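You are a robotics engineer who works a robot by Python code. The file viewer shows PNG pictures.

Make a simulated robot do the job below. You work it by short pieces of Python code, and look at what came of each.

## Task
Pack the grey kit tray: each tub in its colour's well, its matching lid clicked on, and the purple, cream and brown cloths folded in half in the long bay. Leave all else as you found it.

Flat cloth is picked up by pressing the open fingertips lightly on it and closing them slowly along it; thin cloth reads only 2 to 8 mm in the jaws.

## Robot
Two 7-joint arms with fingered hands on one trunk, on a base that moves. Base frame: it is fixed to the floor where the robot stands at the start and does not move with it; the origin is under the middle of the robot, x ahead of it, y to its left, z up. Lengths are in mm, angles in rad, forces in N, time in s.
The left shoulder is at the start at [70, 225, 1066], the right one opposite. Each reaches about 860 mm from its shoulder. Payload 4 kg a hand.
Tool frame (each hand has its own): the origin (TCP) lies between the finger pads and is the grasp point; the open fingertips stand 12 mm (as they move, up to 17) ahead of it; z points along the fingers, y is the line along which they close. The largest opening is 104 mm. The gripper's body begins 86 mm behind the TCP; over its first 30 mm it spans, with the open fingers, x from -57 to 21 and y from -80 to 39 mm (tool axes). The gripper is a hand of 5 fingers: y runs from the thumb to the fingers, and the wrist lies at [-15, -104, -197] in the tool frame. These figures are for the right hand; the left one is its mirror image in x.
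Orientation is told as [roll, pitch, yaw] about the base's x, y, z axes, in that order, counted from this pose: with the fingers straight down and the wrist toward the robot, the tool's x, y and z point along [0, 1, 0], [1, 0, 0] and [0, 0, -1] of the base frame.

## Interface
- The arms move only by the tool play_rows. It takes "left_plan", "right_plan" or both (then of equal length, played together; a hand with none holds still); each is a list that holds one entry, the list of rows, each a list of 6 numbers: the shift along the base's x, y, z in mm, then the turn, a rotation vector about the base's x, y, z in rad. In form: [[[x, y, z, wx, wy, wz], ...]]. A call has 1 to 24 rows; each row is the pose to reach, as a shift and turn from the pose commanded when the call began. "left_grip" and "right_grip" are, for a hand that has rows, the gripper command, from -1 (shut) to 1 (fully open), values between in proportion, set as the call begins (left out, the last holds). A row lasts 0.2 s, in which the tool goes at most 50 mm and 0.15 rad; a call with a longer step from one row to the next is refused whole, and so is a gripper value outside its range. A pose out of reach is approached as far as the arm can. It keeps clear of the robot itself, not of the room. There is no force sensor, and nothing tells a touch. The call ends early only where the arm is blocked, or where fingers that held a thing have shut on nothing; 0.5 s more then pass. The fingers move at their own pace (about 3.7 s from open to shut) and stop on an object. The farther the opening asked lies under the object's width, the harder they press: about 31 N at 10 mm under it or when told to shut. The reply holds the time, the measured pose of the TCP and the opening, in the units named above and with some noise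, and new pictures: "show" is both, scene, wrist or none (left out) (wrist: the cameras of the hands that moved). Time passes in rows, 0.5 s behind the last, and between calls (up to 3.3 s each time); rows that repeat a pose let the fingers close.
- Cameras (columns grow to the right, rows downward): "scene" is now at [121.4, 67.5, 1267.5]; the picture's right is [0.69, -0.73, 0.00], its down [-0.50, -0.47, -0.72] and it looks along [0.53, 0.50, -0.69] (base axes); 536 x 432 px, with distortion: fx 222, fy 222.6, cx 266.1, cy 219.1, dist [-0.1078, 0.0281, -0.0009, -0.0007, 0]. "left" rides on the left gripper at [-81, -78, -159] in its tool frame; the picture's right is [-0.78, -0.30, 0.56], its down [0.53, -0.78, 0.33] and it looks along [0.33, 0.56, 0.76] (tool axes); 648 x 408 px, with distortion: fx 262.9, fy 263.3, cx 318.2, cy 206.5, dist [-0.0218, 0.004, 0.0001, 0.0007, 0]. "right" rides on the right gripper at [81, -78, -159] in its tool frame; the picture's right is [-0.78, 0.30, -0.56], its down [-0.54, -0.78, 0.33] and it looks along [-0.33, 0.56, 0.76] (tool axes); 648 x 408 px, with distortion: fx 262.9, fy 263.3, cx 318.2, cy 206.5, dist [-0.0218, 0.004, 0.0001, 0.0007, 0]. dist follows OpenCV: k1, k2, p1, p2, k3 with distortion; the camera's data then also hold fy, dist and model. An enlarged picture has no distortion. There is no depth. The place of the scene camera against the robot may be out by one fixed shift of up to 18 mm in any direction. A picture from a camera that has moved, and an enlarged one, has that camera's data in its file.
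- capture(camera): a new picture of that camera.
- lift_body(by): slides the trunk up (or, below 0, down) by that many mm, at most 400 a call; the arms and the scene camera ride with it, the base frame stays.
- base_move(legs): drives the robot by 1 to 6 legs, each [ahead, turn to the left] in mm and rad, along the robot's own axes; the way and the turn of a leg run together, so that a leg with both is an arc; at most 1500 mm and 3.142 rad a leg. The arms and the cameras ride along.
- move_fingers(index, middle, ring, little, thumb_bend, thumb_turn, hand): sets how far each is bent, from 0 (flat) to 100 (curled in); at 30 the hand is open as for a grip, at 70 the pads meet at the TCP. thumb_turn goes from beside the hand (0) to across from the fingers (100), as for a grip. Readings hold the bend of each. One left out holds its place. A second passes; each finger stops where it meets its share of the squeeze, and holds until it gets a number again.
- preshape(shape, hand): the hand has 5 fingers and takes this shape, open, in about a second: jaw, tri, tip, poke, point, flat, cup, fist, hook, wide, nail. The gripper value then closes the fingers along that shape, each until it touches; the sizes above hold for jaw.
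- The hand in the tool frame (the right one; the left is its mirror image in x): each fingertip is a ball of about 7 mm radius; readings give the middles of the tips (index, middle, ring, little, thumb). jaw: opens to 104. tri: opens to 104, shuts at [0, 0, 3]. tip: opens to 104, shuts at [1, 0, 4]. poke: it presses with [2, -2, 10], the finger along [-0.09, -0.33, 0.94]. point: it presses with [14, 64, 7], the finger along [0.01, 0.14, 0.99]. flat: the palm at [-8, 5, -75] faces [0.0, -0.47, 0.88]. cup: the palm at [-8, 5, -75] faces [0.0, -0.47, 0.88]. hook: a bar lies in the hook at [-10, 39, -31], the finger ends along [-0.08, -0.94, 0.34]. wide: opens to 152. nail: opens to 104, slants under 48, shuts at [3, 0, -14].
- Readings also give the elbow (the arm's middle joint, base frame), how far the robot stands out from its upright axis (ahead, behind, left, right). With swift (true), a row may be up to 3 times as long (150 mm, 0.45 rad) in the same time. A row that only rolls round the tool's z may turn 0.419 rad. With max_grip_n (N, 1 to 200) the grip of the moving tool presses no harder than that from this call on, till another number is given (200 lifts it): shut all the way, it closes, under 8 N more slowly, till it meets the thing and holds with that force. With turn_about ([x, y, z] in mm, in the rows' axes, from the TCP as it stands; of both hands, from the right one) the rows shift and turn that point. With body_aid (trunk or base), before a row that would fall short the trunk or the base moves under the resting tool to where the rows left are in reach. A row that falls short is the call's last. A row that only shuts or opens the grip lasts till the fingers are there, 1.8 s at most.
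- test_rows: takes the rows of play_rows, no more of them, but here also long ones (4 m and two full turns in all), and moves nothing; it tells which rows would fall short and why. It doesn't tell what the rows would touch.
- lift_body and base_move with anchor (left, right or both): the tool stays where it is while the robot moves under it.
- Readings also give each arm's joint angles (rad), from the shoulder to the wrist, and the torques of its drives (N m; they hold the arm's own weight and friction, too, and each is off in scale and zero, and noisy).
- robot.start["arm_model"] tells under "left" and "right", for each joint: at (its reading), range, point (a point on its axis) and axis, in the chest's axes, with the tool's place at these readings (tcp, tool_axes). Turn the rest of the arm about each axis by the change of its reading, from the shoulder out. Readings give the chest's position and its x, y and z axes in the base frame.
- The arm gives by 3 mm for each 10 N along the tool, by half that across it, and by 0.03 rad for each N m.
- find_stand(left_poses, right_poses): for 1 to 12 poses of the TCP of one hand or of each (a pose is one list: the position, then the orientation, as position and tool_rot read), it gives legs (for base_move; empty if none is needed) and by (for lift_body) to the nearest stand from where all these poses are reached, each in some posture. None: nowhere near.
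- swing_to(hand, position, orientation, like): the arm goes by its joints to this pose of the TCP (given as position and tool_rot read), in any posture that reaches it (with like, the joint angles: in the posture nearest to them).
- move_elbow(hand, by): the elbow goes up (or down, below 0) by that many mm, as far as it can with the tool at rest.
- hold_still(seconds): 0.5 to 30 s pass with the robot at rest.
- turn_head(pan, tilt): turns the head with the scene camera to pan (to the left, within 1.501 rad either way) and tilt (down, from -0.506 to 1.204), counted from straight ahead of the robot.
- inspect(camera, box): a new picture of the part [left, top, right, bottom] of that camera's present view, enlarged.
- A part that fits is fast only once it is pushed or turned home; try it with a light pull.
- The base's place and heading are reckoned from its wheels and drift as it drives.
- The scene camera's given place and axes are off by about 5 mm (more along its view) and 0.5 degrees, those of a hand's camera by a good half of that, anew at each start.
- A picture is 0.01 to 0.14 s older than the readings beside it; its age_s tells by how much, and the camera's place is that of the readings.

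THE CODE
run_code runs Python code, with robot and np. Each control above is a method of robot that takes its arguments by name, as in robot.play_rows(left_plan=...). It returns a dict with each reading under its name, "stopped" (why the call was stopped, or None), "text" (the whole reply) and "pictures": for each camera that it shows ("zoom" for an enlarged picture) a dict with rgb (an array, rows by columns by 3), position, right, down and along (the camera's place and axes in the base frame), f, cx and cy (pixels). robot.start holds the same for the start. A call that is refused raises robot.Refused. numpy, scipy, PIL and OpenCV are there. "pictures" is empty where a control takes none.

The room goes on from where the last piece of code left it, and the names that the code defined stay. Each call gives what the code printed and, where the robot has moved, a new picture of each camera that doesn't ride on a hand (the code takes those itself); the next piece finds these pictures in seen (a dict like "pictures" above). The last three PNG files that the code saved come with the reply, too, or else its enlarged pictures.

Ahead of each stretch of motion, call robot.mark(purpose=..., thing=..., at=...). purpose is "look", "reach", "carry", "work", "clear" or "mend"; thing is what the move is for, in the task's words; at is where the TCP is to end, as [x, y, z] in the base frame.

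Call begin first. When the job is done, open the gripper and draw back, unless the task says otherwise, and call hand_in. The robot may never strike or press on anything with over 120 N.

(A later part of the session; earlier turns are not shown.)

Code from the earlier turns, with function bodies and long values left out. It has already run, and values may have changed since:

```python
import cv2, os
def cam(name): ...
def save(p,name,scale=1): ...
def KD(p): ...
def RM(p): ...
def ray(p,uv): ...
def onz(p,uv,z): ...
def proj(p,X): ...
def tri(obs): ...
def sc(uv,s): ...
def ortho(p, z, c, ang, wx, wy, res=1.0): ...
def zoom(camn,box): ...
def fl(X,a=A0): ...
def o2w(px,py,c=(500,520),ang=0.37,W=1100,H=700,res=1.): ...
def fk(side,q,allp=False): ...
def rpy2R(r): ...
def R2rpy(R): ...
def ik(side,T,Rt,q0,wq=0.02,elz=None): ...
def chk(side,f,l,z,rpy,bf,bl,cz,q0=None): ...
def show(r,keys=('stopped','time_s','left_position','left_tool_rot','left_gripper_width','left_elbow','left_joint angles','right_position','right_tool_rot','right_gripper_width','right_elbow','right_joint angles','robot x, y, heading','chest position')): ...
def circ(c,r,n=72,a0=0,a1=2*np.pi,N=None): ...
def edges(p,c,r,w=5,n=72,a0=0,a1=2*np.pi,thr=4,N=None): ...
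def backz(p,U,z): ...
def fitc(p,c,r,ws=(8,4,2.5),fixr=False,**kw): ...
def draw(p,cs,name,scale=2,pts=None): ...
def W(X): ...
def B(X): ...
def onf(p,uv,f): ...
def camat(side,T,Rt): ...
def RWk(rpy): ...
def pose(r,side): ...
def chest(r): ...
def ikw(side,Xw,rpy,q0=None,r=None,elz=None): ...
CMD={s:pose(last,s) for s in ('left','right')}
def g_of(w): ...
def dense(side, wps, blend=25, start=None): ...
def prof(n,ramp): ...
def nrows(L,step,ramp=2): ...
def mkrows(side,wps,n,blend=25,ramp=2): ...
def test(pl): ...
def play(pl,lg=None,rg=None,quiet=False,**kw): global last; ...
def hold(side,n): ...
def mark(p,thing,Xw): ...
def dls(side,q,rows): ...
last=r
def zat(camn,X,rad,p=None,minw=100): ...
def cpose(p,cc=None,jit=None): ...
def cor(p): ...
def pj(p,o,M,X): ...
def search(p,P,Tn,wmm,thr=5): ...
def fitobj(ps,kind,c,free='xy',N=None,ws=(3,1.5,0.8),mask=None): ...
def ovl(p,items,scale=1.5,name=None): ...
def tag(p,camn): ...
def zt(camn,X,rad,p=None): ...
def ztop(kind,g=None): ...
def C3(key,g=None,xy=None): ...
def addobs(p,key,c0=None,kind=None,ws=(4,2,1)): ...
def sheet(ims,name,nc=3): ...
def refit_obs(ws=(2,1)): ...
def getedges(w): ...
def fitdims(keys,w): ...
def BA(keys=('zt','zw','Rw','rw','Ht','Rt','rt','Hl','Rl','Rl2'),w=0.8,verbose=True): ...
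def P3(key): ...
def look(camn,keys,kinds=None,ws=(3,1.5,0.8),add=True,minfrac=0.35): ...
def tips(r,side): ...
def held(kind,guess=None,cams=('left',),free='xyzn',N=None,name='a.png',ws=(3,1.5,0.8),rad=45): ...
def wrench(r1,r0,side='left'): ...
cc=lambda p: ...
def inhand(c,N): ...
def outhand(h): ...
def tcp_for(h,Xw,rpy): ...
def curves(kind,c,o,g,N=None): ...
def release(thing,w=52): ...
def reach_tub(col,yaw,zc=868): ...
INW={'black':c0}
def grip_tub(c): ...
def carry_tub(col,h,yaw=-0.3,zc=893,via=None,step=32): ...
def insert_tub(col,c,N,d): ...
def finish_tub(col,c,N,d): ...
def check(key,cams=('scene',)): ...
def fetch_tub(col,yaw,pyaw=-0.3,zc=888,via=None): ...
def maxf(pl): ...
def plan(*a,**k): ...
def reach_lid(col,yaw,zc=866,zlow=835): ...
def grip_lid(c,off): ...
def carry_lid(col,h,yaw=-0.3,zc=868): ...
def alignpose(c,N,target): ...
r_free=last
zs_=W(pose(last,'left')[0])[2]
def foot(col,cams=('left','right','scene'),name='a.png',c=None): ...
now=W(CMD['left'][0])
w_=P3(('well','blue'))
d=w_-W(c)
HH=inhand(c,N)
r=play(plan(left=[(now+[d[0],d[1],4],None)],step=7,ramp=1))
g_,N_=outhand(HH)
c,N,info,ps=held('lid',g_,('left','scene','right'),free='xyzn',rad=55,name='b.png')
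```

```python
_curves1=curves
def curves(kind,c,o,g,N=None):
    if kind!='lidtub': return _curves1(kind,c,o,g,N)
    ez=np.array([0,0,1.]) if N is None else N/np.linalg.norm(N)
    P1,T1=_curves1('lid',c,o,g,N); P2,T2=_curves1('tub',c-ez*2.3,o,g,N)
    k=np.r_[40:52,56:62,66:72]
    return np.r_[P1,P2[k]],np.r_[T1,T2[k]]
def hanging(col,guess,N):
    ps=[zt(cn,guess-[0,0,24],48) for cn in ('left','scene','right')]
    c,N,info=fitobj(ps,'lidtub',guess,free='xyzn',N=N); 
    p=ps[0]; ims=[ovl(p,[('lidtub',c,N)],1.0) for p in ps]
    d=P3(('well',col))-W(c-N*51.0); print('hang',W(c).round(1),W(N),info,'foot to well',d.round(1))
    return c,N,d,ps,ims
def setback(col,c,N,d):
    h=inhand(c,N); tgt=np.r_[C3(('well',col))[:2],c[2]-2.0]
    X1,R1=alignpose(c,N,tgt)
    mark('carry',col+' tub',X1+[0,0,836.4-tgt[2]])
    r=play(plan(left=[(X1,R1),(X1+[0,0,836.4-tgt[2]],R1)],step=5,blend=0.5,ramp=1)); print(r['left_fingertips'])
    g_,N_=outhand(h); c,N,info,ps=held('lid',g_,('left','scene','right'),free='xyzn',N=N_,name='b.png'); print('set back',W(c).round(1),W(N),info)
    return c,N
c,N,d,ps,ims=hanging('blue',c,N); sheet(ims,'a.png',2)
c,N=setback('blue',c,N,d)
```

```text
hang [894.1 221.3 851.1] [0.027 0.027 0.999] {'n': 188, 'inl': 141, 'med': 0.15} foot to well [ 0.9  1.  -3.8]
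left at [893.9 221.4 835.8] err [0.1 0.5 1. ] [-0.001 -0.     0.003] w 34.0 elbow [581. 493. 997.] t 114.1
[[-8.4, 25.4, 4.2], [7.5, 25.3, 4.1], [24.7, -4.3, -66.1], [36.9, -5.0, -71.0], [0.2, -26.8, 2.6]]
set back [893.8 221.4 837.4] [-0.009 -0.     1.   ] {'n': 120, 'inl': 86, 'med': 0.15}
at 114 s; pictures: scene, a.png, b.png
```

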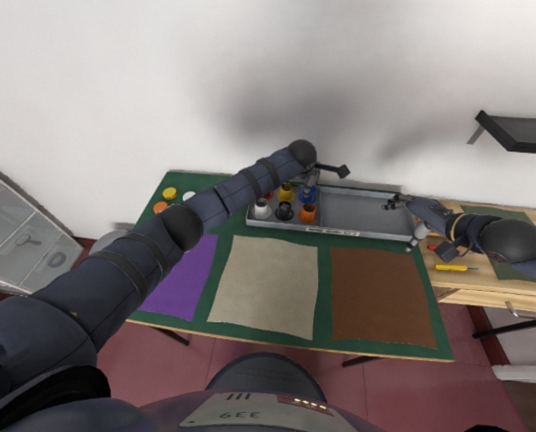

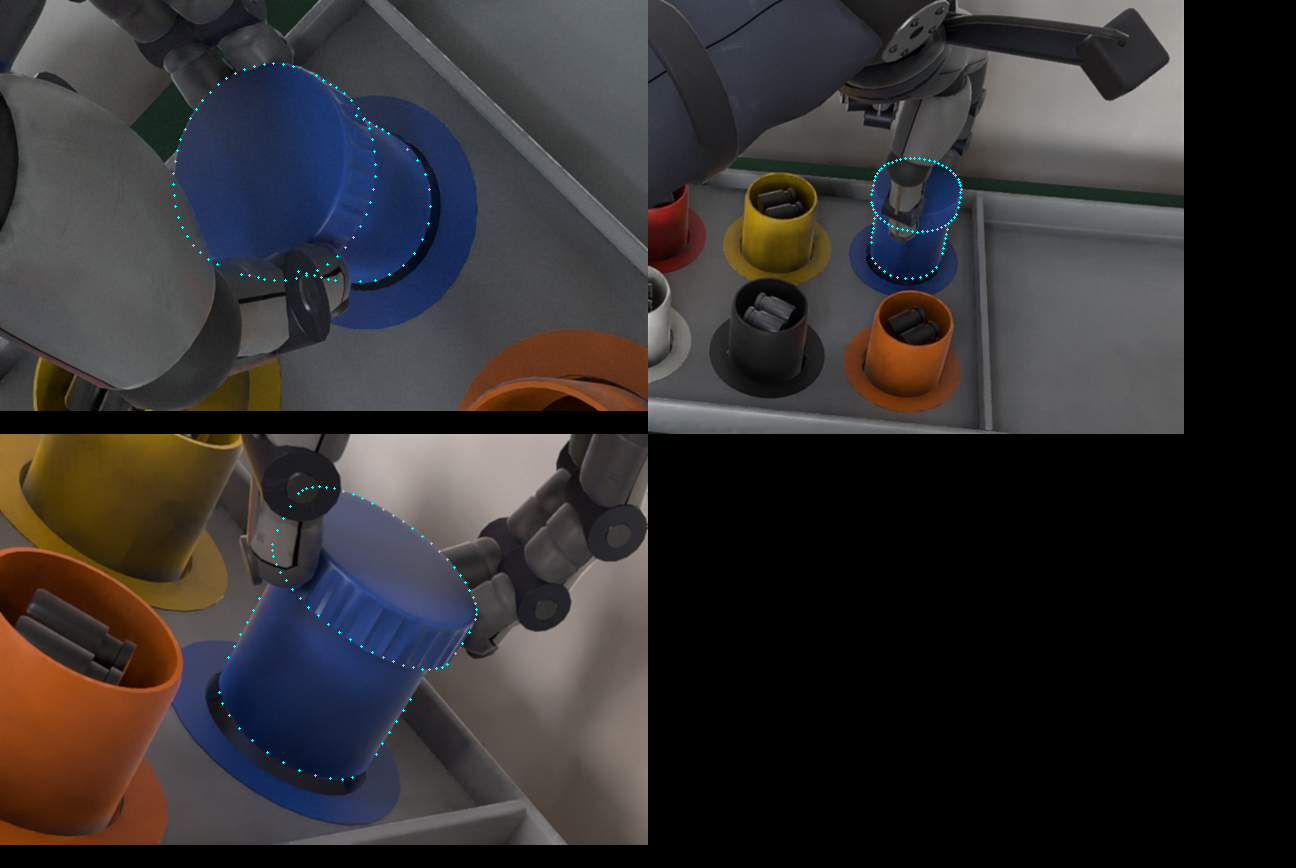

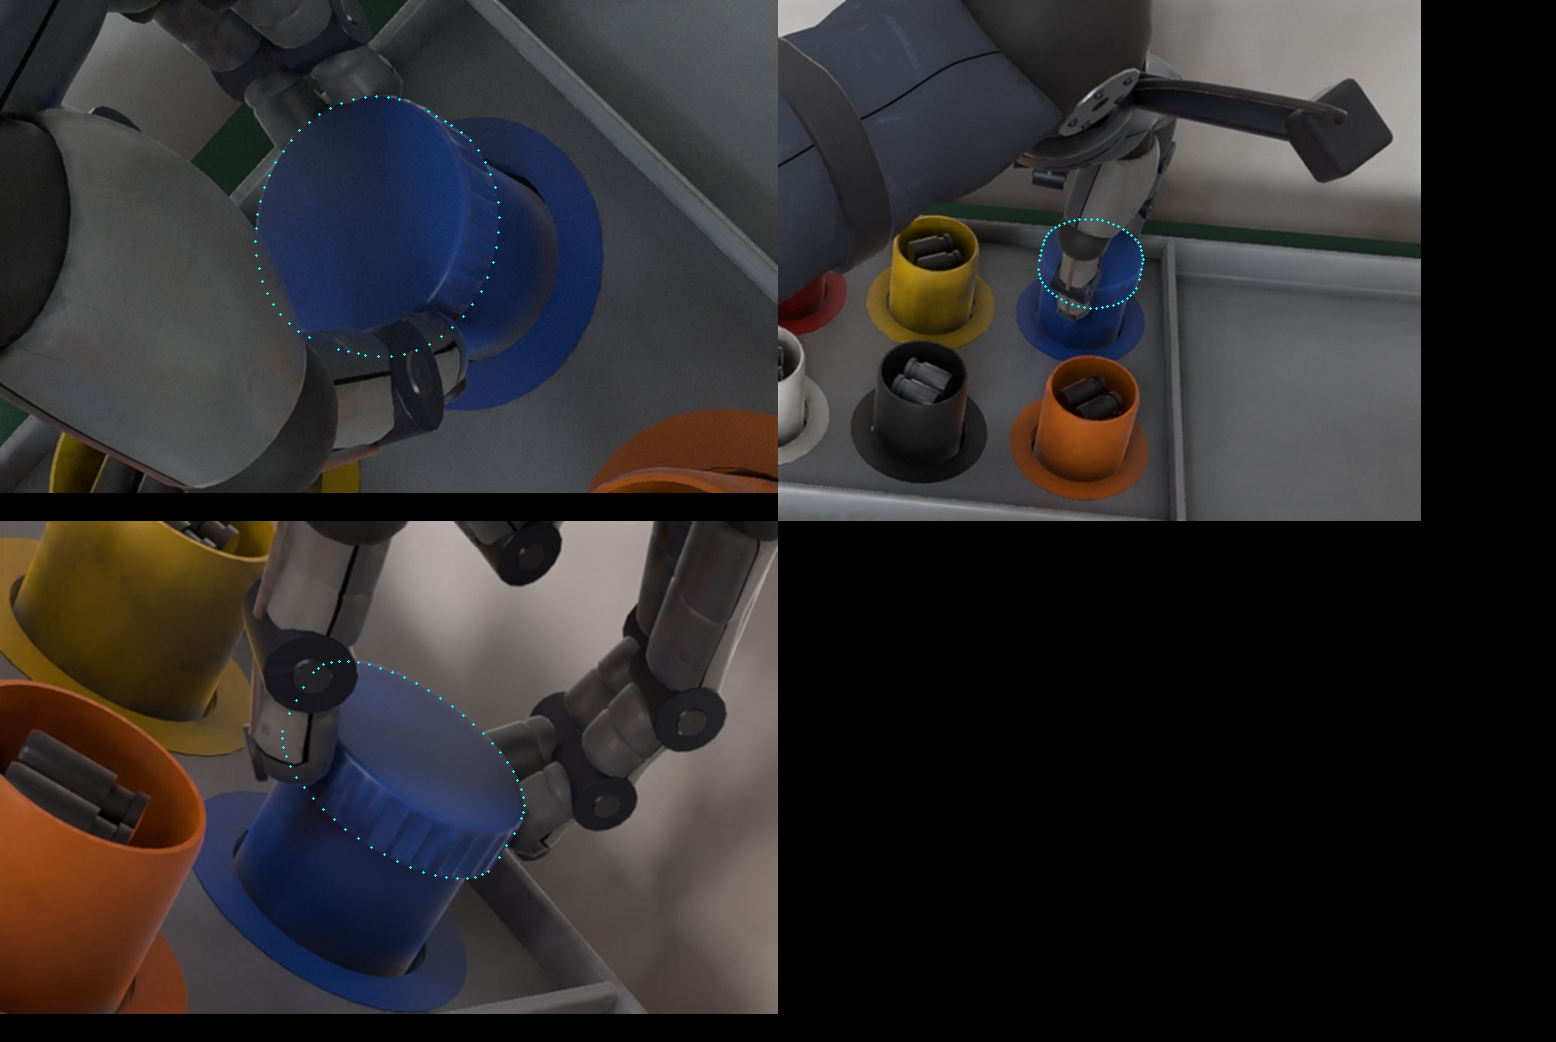

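```python
LID={}
def done_lid(col,c):
    release(col+' lid',w=58)
    c,N,info,ps=held('lid',c,('left','scene','right'),free='xyzn',name='b.png'); print(col,'lid on',W(c).round(1),W(N),info); LID[col]=c
def fetch_lid(col,yaw,pyaw):
    c,off,info=reach_lid(col,yaw)
    assert np.hypot(*off[:2])<2.5 and abs(off[2])<2 and info['inl']>30
    h=grip_lid(c,off); return carry_lid(col,h,yaw=pyaw)
def press_lid(col,c,N,depth=12):
    assert N[2]>0.99
    tgt=np.r_[INW[col][:2],c[2]-2.5]
    X1,R1=alignpose(c,N,tgt); r_free=last; X2=X1+[0,0,836.5-tgt[2]]
    mark('work',col+' lid',X2)
    pl=plan(left=[(X1,R1),(X2,R1)],step=5,blend=1,ramp=1); rows=list(pl['left'])
    for k in range(1,5): rows.append(pl['left'][-1]+[0,0,-depth*k/4,0,0,0])
    r=play({'left':np.array(rows)}); print(r['left_fingertips'],wrench(r,r_free))
    c,N,info,ps=held('lid',np.r_[INW[col][:2],837.],('left','scene','right'),free='xyzn',name='b.png'); print('pressed',W(c).round(1),W(N),info,'lid-tcp',W(c-pose(last,'left')[0]).round(1))
    return c,N
def pull_lid(col,c,N):
    h=inhand(c,N); zs_=W(pose(last,'left')[0])[2]; now=W(CMD['left'][0])
    r=play(plan(left=[([now[0],now[1],zs_+14.5],None)],step=7,ramp=1)); print(r['left_fingertips'])
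    g_,N_=outhand(h); c,N,info,_=held('lid',g_-[0,0,1],('left','scene','right'),free='xyzn',name='c.png')
    c,N,d,ps,ims=hanging(col,c,N); foot(col); return c,N,d
done_lid('blue',c)
check(('lid','red'))
c,N,d,ps=fetch_lid('red',-0.35,-0.2)
```

```text
blue lid on [894.3 221.6 837.2] [-0.007 -0.002  1.   ] {'n': 143, 'inl': 101, 'med': 0.15}
check ('lid', 'red') [-3.7  1.4  0. ] {'n': 9, 'inl': 4, 'med': 0.49}
left at [766.9 575.7 792.7] err [-0.   1.  -0.3] [0.003 0.001 0.003] w 57.4 elbow [ 404.  779. 1000.] t 119.4
[0.592, 0.995, -0.787, 1.782, 0.92, -0.944, 0.284] [[-8.0, 36.0, 4.4], [8.8, 36.3, 4.5], [24.5, -7.1, -56.0], [36.7, -9.4, -61.5], [-0.1, -37.9, 3.4]]
lid-tcp [ 0.3 -1.1 -0.1] {'n': 112, 'inl': 87, 'med': 0.16}
left at [766.8 575.9 792.6] err [-0.2  1.2 -0.4] [0.003 0.003 0.003] w 35.3 elbow [ 404.  779. 1000.] t 120.9
[[-8.7, 25.0, 4.2], [10.2, 24.4, 3.4], [25.1, -6.9, -59.5], [36.8, -6.4, -66.2], [-0.2, -27.5, 3.3]]
gripped [766.9 575.7 792.9] [ 0.2 -0.2  0.3] {'n': 95, 'inl': 69, 'med': 0.14}
left at [892.8 365.4 850.9] err [-0.1  0.7 -0. ] [ 0.001  0.004 -0.005] w 34.3 elbow [562. 599. 989.] t 124.1
[[-8.8, 23.7, 4.3], [9.4, 24.4, 2.2], [24.6, -3.8, -66.5], [37.0, -5.7, -70.4], [-0.2, -27.5, 3.3]]
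axis [0.003 0.006 1.   ] {'n': 145, 'inl': 100, 'med': 0.14} slip [ 0.1  0.1 -0.1] to go [-0.  -0.7 -4.8]
at 124 s; pictures: scene, b.png, a.png
```

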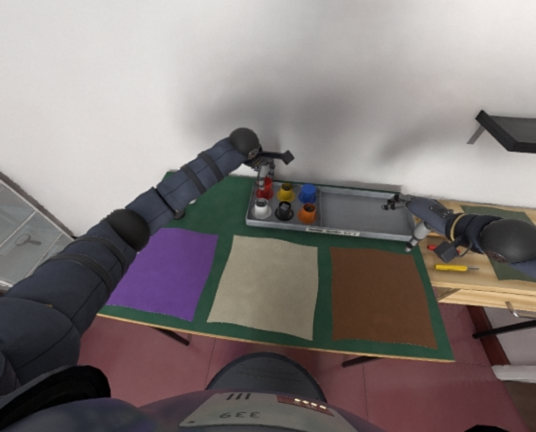

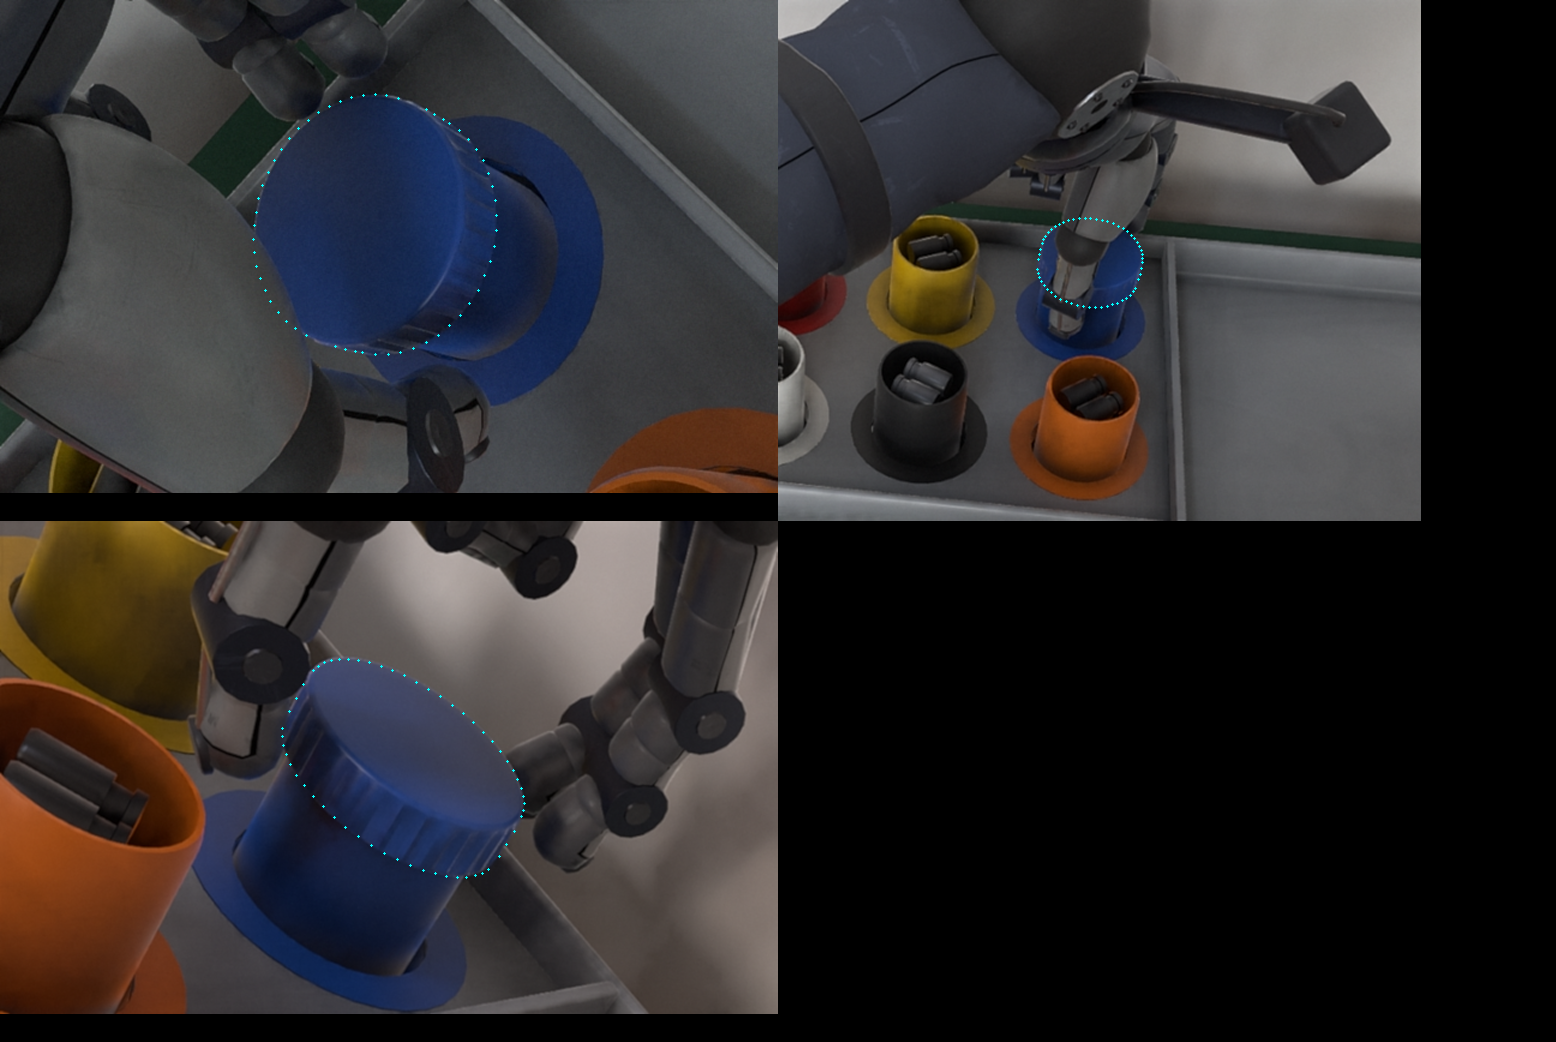

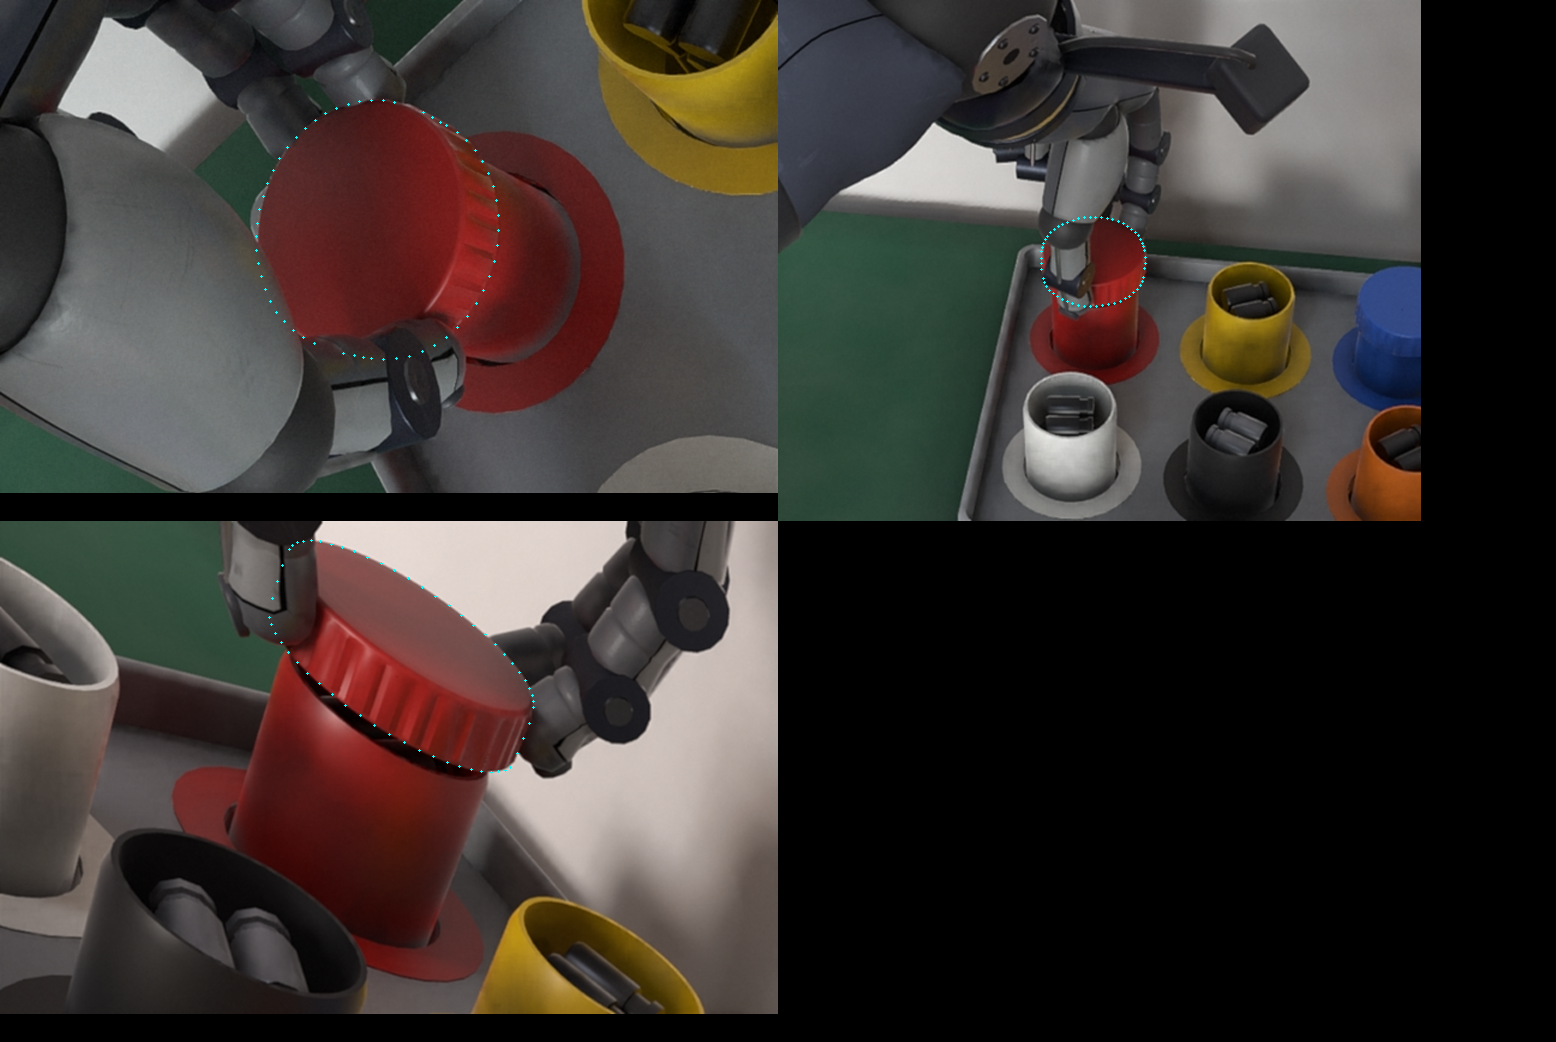

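```python
c,N=press_lid('red',c,N)
assert c[2]<837.8
c,N,d=pull_lid('red',c,N)
```

```text
left at [893.1 363.9 835.2] err [ 0.3  0.  10.9] [-0.   -0.01 -0.  ] w 34.3 elbow [558. 596. 981.] t 126.2
[[-8.8, 23.7, 4.3], [7.9, 25.6, 2.9], [24.6, -3.8, -66.5], [37.0, -5.7, -70.4], [-0.2, -27.5, 3.3]] (array([ 2.8,  3.6, 18.9]), array([-0.  ,  1.26, -0.29]))
pressed [893.3 364.  836.8] [-0.014 -0.011  1.   ] {'n': 133, 'inl': 101, 'med': 0.14} lid-tcp [0.3 0.1 1.6]
left at [892.6 364.  849.4] err [-0.2  0.1 -0.3] [ 0. -0. -0.] w 34.3 elbow [563. 600. 990.] t 127.4
[[-6.8, 24.6, 3.9], [8.4, 25.9, 3.5], [24.6, -3.8, -66.5], [37.0, -5.7, -70.4], [-0.5, -27.0, 3.2]]
hang [892.8 363.4 850.2] [0.012 0.013 1.   ] {'n': 201, 'inl': 131, 'med': 0.18} foot to well [ 1.   2.2 -2.9]
at 127 s; pictures: scene, b.png, c.png, a.png
```

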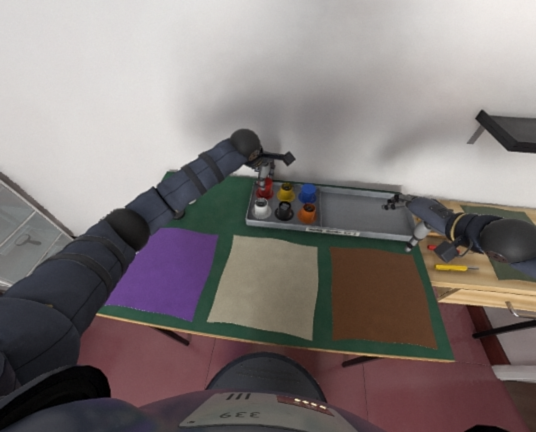

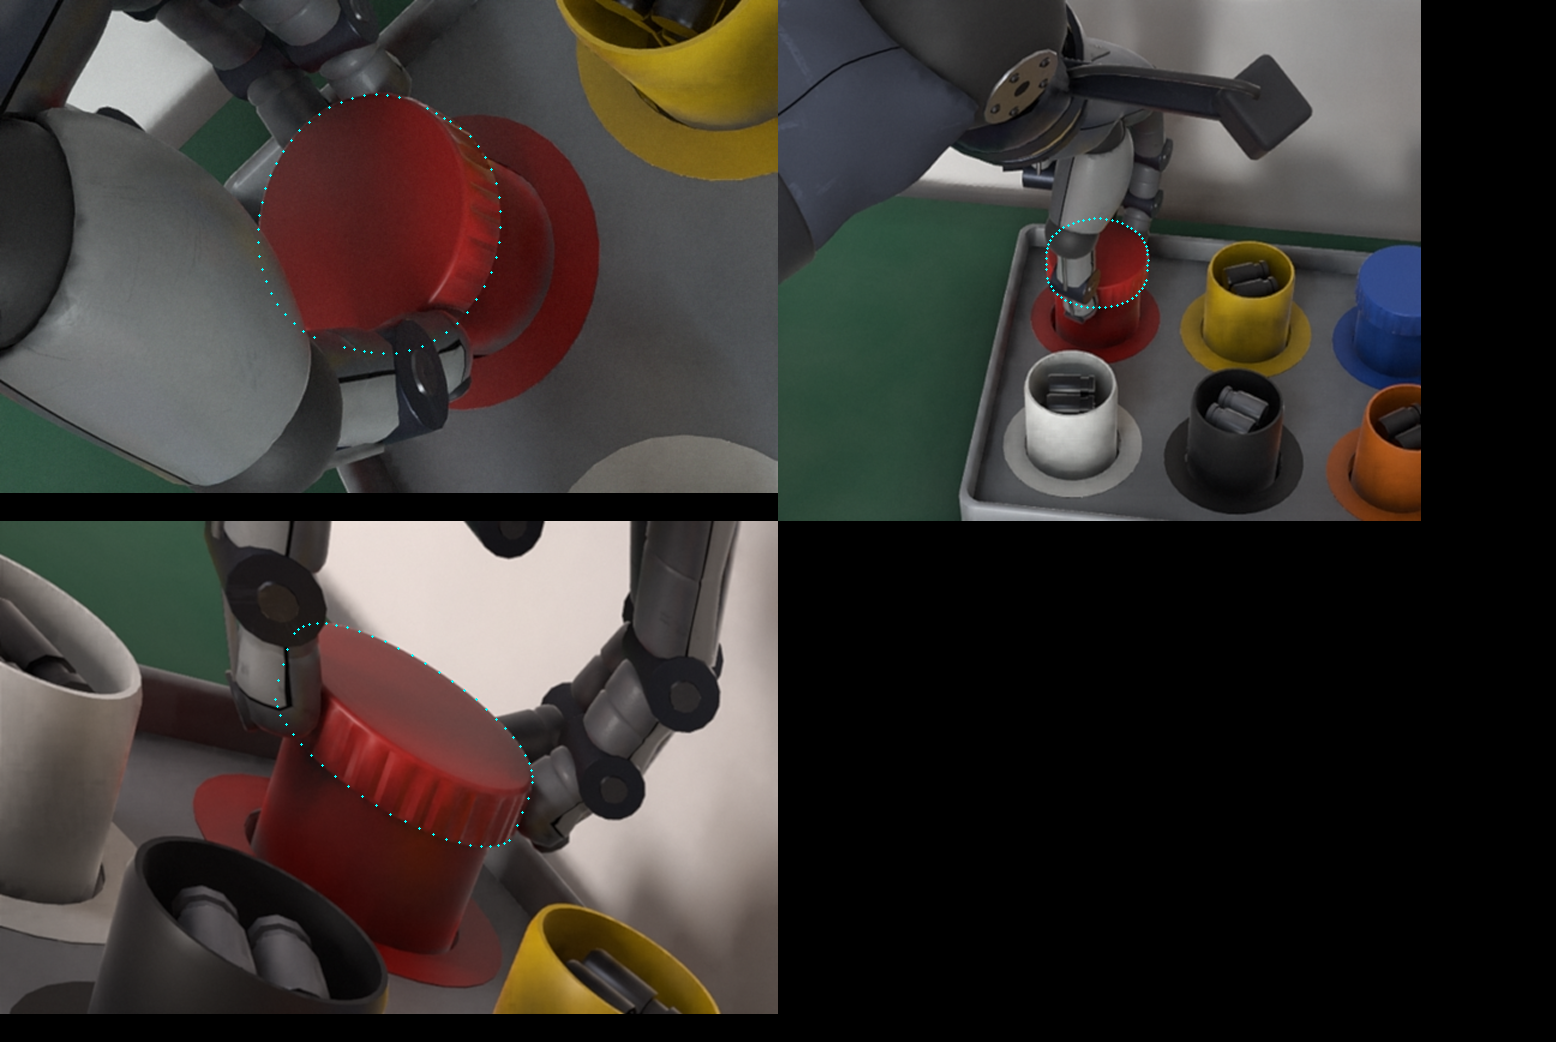

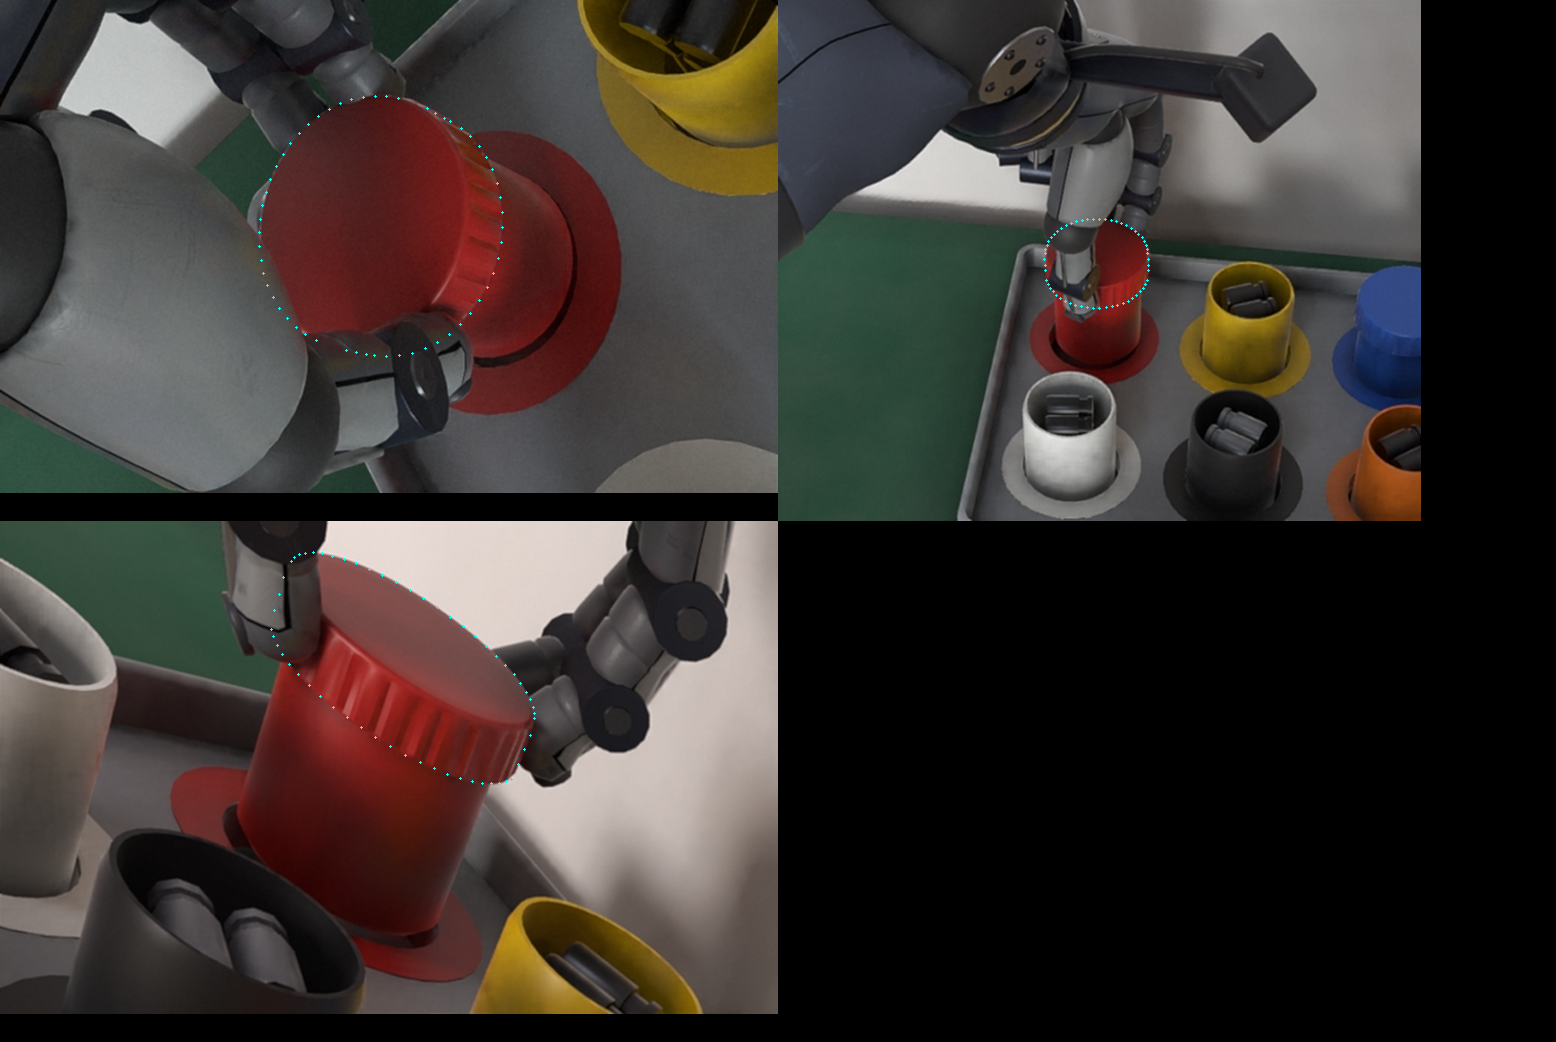

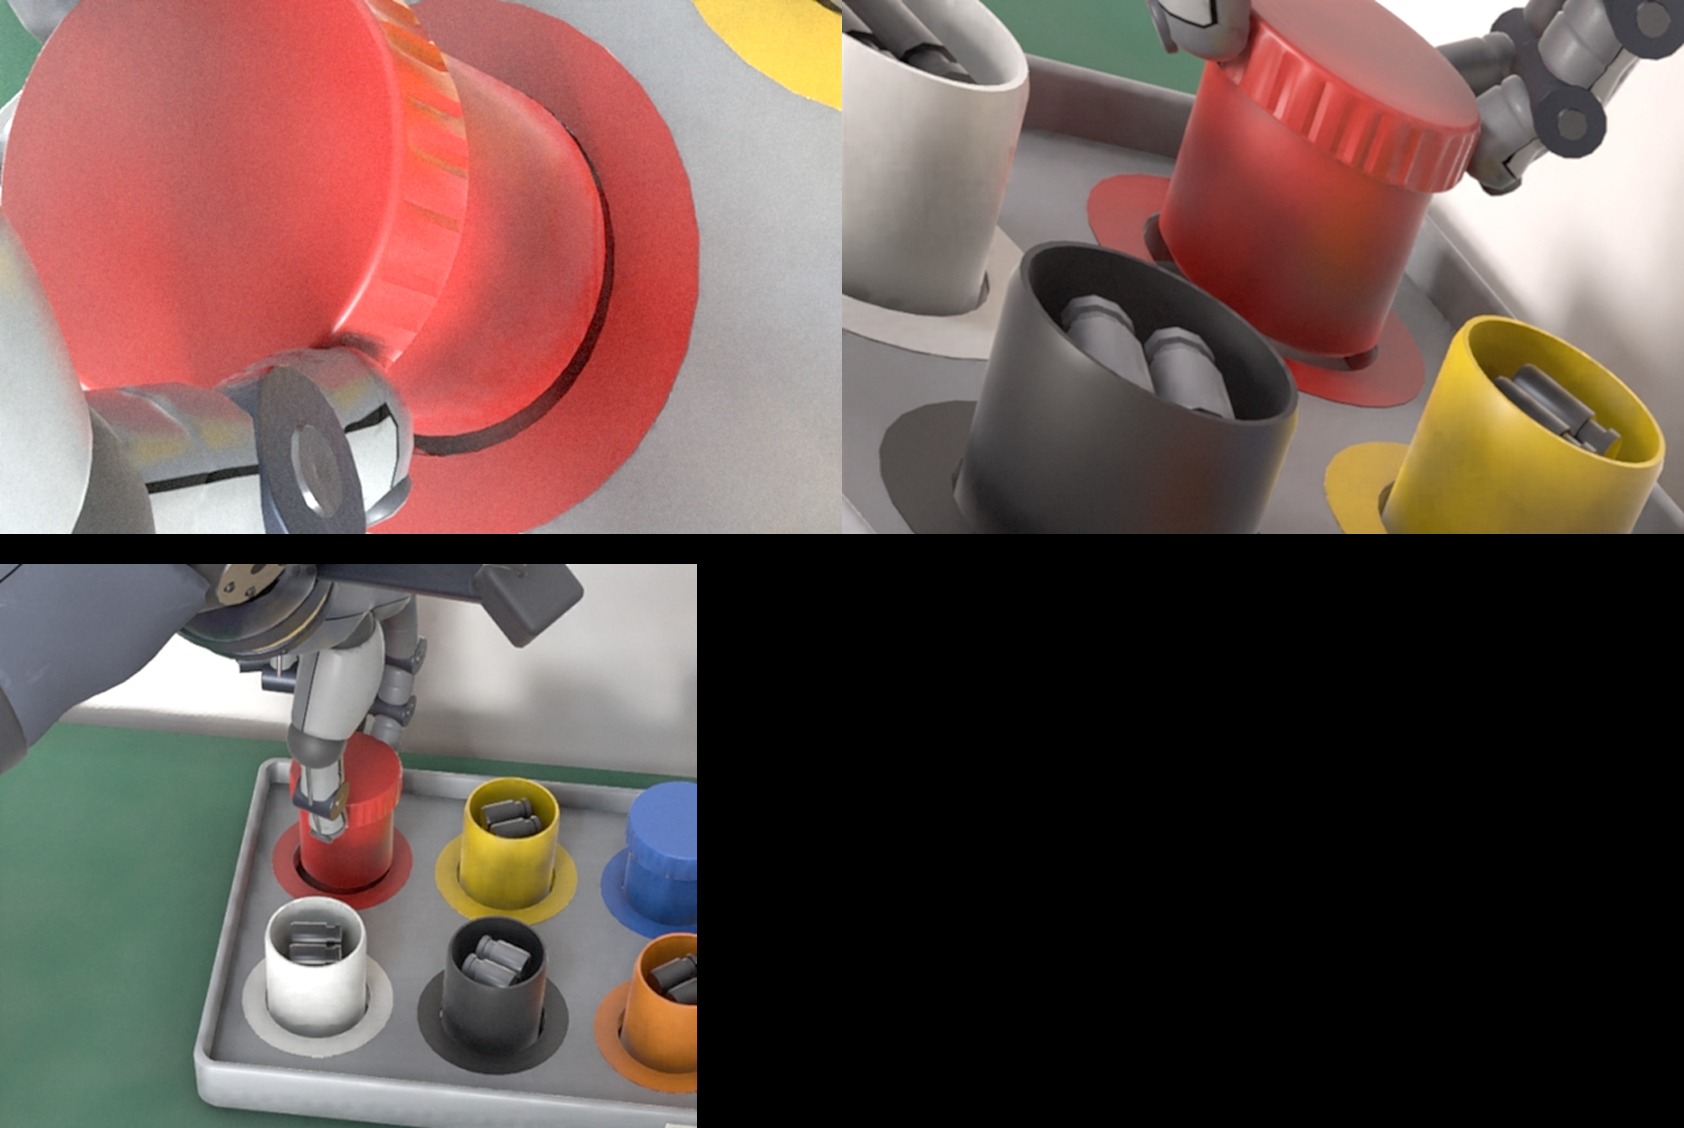

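```python
_save0=save; SHOW=None
def save(p,name,scale=1):
    if SHOW is None or name in SHOW: _save0(p,name,scale)
def foot(col,cams=('left','right','scene'),name='foot.png',c=None):
    ims=[]
    for cn in cams:
        p=zt(cn,C3(('well',col))+[0,0,10],32); im=p['rgb'].astype(float); im=(255*(im/np.percentile(im,98)).clip(0,1)**0.7).astype(np.uint8)
        ims.append(cv2.resize(im,None,fx=0.8,fy=0.8,interpolation=cv2.INTER_AREA))
    sheet(ims,name,3)
SHOW={'foot.png'}
def close_prev(col,c,N,d):
    assert np.hypot(*d[:2])<4
    c,N=setback(col,c,N,d); assert c[2]<838.3 and N[2]>0.999
    done_lid(col,c)
def do_lid(col,yaw,pyaw):
    c,N,d,ps=fetch_lid(col,yaw,pyaw); assert np.hypot(*d[:2])<3
    c,N=press_lid(col,c,N); assert c[2]<837.8
    return pull_lid(col,c,N)
close_prev('red',c,N,d)
check(('lid','white'))
c,N,d=do_lid('white',-0.2,-0.2)
```

```text
left at [893.3 366.3 836.4] err [0.3 0.9 0.5] [ 0.001 -0.001 -0.   ] w 34.0 elbow [560. 599. 985.] t 128.8
[[-6.8, 24.6, 3.9], [8.4, 25.9, 3.5], [24.6, -3.8, -66.5], [37.0, -5.7, -70.4], [-1.9, -26.6, 3.1]]
set back [893.8 365.5 836.9] [-0.011 -0.011  1.   ] {'n': 136, 'inl': 97, 'med': 0.15}
red lid on [893.6 365.5 836.9] [-0.009 -0.01   1.   ] {'n': 151, 'inl': 118, 'med': 0.15}
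numpy/_core/fromnumeric.py:3860: RuntimeWarning: Mean of empty slice.
  return _methods._mean(a, axis=axis, dtype=dtype,
numpy/_core/_methods.py:144: RuntimeWarning: invalid value encountered in scalar divide
  ret = ret.dtype.type(ret / rcount)
check ('lid', 'white') [0. 0. 0.] {'n': 0, 'inl': 0, 'med': nan}
left at [850.  620.  792.8] err [-0.1  0.7 -0.2] [ 0.004 -0.003 -0.002] w 58.1 elbow [453. 747. 990.] t 133.5
[0.747, 0.84, -0.775, 1.428, 0.929, -0.965, 0.188] [[-8.5, 36.1, 4.1], [7.9, 36.7, 3.7], [24.8, -7.9, -54.9], [36.5, -8.2, -62.5], [-0.4, -37.3, 3.1]]
lid-tcp [ 0.5 -0.8 -0.2] {'n': 111, 'inl': 87, 'med': 0.08}
left at [849.8 620.2 793. ] err [-0.2  0.8  0. ] [ 0.004 -0.003 -0.002] w 33.7 elbow [453. 747. 990.] t 135.2
[[-8.9, 24.3, 4.1], [8.0, 24.1, 2.8], [24.0, -7.3, -61.1], [35.8, -7.7, -66.6], [0.2, -27.3, 2.7]]
gripped [849.6 618.9 794.4] [-0.2 -1.3  1.4] {'n': 102, 'inl': 62, 'med': 0.23}
left at [814.1 367.1 849.4] err [ 0.1  1.  -0.4] [-0.004  0.005 -0.   ] w 33.7 elbow [530. 640. 968.] t 138.2
[[-8.9, 24.3, 4.1], [8.0, 24.1, 2.8], [24.7, -5.1, -65.4], [36.9, -4.7, -70.4], [0.2, -27.3, 2.7]]
axis [-0.01  -0.065  0.998] {'n': 100, 'inl': 75, 'med': 0.13} slip [ 0.4 -0.2 -1.3] to go [-0.6 -1.5 -3.1]
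left at [813.6 365.3 835.2] err [ 0.1  0.  10.5] [-0.004 -0.011 -0.002] w 33.7 elbow [519. 644. 957.] t 140.9
[[-8.9, 24.3, 4.1], [9.0, 24.6, 2.9], [25.3, -4.6, -66.0], [36.9, -4.7, -70.4], [0.2, -27.3, 2.7]] (array([ 2.9,  2.1, 20.3]), array([ 0.38,  1.45, -0.25]))
pressed [813.9 364.3 836.6] [-0.009 -0.012  1.   ] {'n': 107, 'inl': 80, 'med': 0.13} lid-tcp [ 0.3 -1.   1.4]
left at [813.3 366.  849.2] err [-0.2  0.7 -0.5] [ 0.002  0.003 -0.001] w 33.7 elbow [525. 644. 963.] t 142.4
[[-8.9, 24.3, 4.1], [9.0, 25.0, 3.9], [25.3, -4.6, -66.0], [36.9, -4.7, -70.4], [1.0, -28.1, 3.2]]
hang [813.7 365.4 849.4] [0.018 0.03  0.999] {'n': 169, 'inl': 112, 'med': 0.17} foot to well [ 0.4  0.6 -2.1]
at 143 s; pictures: scene, foot.png
```

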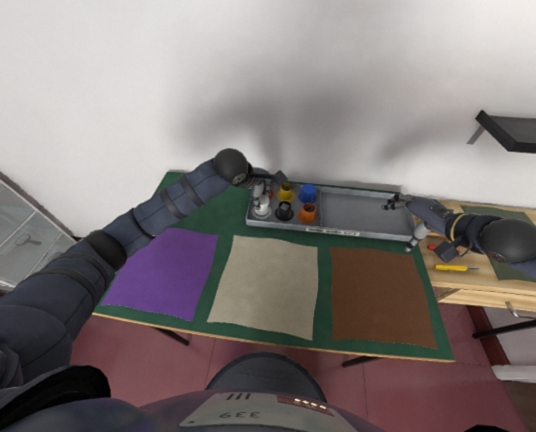

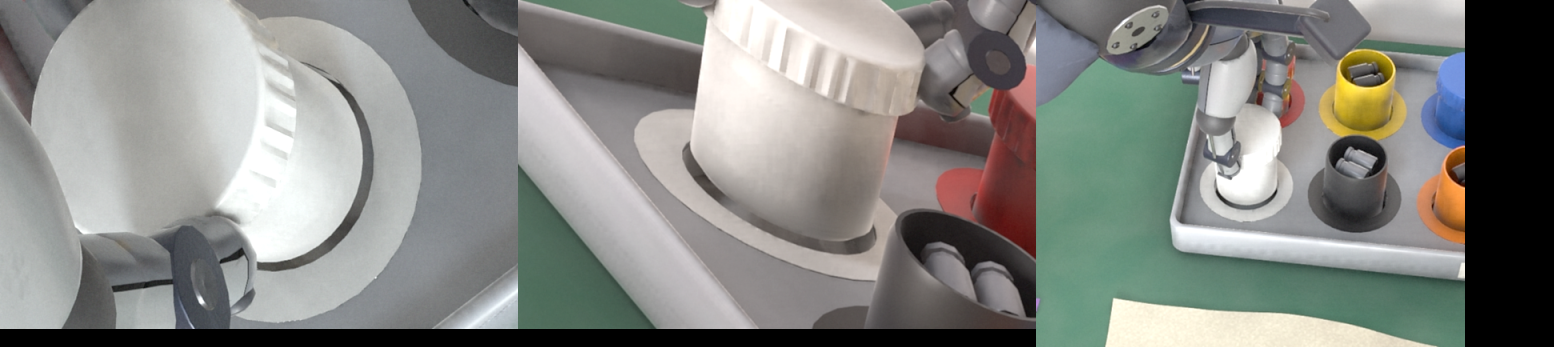

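```python
import warnings; warnings.filterwarnings('ignore')
close_prev('white',c,N,d)
check(('lid','black'))
c,N,d=do_lid('black',-0.15,-0.3)
```

```text
left at [812.5 364.4 836.8] err [-0.4 -0.   0.1] [ 0.  0. -0.] w 34.0 elbow [523. 642. 958.] t 144.0
[[-8.9, 24.3, 4.1], [9.0, 25.0, 3.9], [25.3, -4.6, -66.0], [36.9, -4.7, -70.4], [-0.2, -27.8, 2.8]]
set back [812.6 363.7 837.1] [-0.009 -0.013  1.   ] {'n': 105, 'inl': 75, 'med': 0.13}
white lid on [812.5 363.7 837.1] [-0.01  -0.011  1.   ] {'n': 123, 'inl': 99, 'med': 0.11}
check ('lid', 'black') [ 5.5 -1.5  0. ] {'n': 8, 'inl': 4, 'med': 0.34}
left at [777.  635.5 792.9] err [ 0.1  0.1 -0.1] [-0.004  0.001 -0.004] w 58.7 elbow [ 392.  790. 1013.] t 148.8
[0.571, 1.058, -0.752, 1.717, 0.899, -0.915, 0.4] [[-8.8, 36.1, 4.2], [8.2, 35.9, 4.2], [24.3, -6.9, -55.8], [36.4, -7.8, -62.4], [0.0, -36.7, 3.4]]
lid-tcp [ 0.3 -0.1 -0.3] {'n': 101, 'inl': 60, 'med': 0.19}
left at [776.8 635.5 792.5] err [-0.1  0.1 -0.5] [-0.004  0.001 -0.004] w 33.7 elbow [ 392.  790. 1013.] t 150.5
[[-9.5, 25.1, 4.3], [8.6, 25.2, 4.1], [25.0, -7.6, -61.1], [35.7, -6.4, -67.3], [0.1, -27.1, 2.4]]
gripped [777.2 636.4 793.4] [0.5 0.9 0.9] {'n': 84, 'inl': 59, 'med': 0.19}
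left at [812.1 292.8 849.2] err [-0.7  0.2 -1.1] [-0.005  0.001  0.002] w 32.3 elbow [551. 590. 967.] t 154.1
[[-9.9, 24.1, 4.0], [8.0, 26.1, 3.3], [25.3, -3.8, -65.2], [37.9, -5.6, -70.1], [-1.6, -26.3, 3.1]]
axis [ 0.004 -0.031  0.999] {'n': 126, 'inl': 81, 'med': 0.19} slip [ 0.3 -0.5 -0.4] to go [ 0.4 -0.1 -4.1]
left at [813.5 292.5 834.9] err [ 0.3 -0.4  9.8] [-0.004 -0.009  0.002] w 33.7 elbow [544. 592. 958.] t 156.6
[[-8.9, 24.7, 3.5], [8.7, 24.9, 2.5], [25.3, -3.8, -65.2], [37.9, -5.6, -70.1], [-1.6, -26.3, 3.1]] (array([ 0.9,  3.4, 17.8]), array([-0.04,  0.94, -0.25]))
pressed [813.4 293.6 836.7] [-0.028 -0.009  1.   ] {'n': 126, 'inl': 77, 'med': 0.24} lid-tcp [-0.1  1.1  1.8]
left at [813.4 293.6 849.2] err [ 0.2  0.7 -0.2] [0.001 0.001 0.002] w 32.3 elbow [548. 592. 964.] t 158.0
[[-8.9, 24.7, 3.5], [8.5, 24.6, 4.0], [25.3, -3.8, -65.2], [37.9, -5.6, -70.1], [0.3, -26.3, 3.0]]
hang [813.6 294.7 850. ] [0.02  0.046 0.999] {'n': 189, 'inl': 120, 'med': 0.21} foot to well [ 0.8  0.2 -2.7]
at 158 s; pictures: scene, foot.png
```

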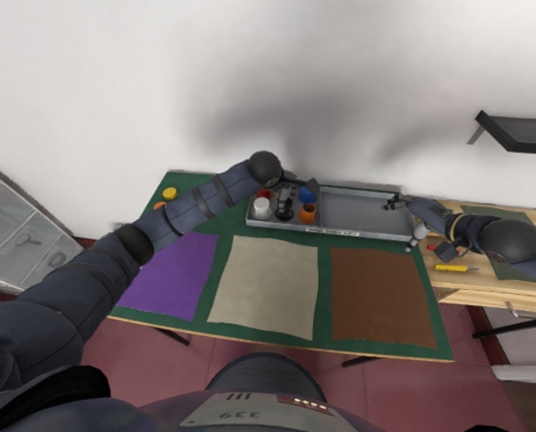

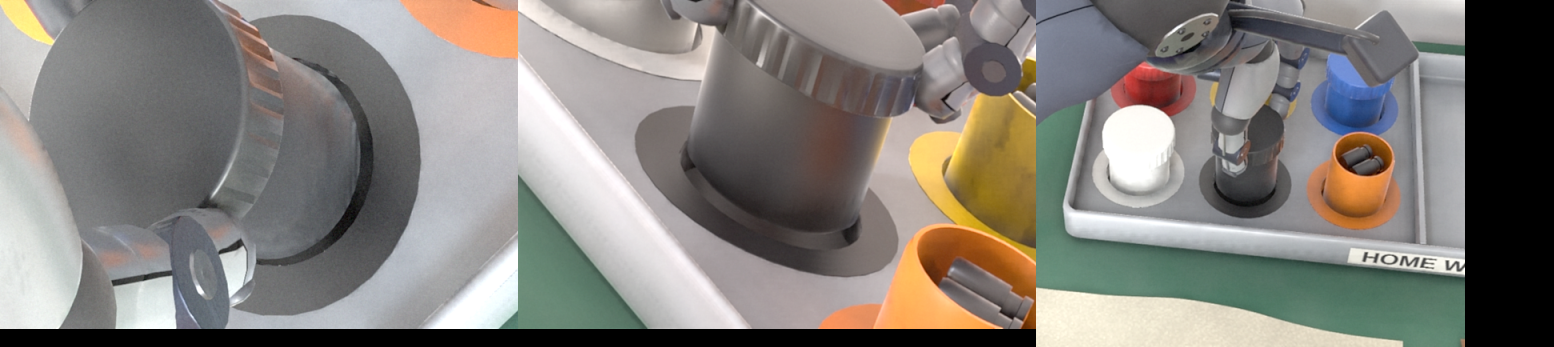

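```python
close_prev('black',c,N,d)
check(('lid','yellow'))
c,N,d=do_lid('yellow',0.35,-0.25)
```

```text
left at [812.8 290.8 836.4] err [-0.2  0.   0.7] [-0.004  0.001  0.003] w 32.3 elbow [547. 586. 960.] t 159.7
[[-8.9, 24.7, 3.5], [8.5, 25.3, 3.9], [25.3, -3.8, -65.2], [37.9, -5.6, -70.1], [0.3, -26.3, 3.0]]
set back [813.5 291.9 836.8] [-0.01  -0.019  1.   ] {'n': 127, 'inl': 81, 'med': 0.21}
black lid on [813.7 291.9 836.7] [-0.013 -0.013  1.   ] {'n': 137, 'inl': 92, 'med': 0.16}
check ('lid', 'yellow') [0.1 0.1 0. ] {'n': 58, 'inl': 57, 'med': 0.05}
left at [862.  698.9 793. ] err [-0.   0.6  0. ] [-0.001 -0.004 -0.001] w 57.8 elbow [455. 745. 990.] t 165.1
[0.745, 0.831, -0.728, 1.354, 0.62, -1.087, 0.721] [[-7.3, 36.3, 3.7], [8.2, 36.5, 3.9], [25.2, -7.1, -54.9], [36.1, -7.9, -62.1], [0.3, -36.9, 3.0]]
lid-tcp [ 0.3 -0.5 -0.4] {'n': 103, 'inl': 88, 'med': 0.06}
left at [861.7 699.3 792.9] err [-0.4  1.  -0.1] [ 0.001 -0.003 -0.   ] w 32.3 elbow [455. 745. 990.] t 166.8
[[-9.9, 24.3, 3.3], [9.9, 24.9, 4.0], [24.9, -7.2, -60.8], [36.0, -6.0, -66.9], [0.3, -27.5, 3.3]]
Traceback (most recent call last):
  File "code54", line 4, in <module>
    c,N,d=do_lid('yellow',0.35,-0.25)
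          ~~~~~~^^^^^^^^^^^^^^^^^^^^^
  File "code52", line 17, in do_lid
    c,N,d,ps=fetch_lid(col,yaw,pyaw); assert np.hypot(*d[:2])<3
             ~~~~~~~~~^^^^^^^^^^^^^^
  File "code50", line 9, in fetch_lid
    h=grip_lid(c,off); return carry_lid(col,h,yaw=pyaw)
  File "code43", line 6, in grip_lid
    assert 33<r['left_gripper_width']<44
           ^^^^^^^^^^^^^^^^^^^^^^^^^^^^^
AssertionError
at 167 s; pictures: scene, 617_zoom.png, 621_zoom.png, 623_zoom.png
```

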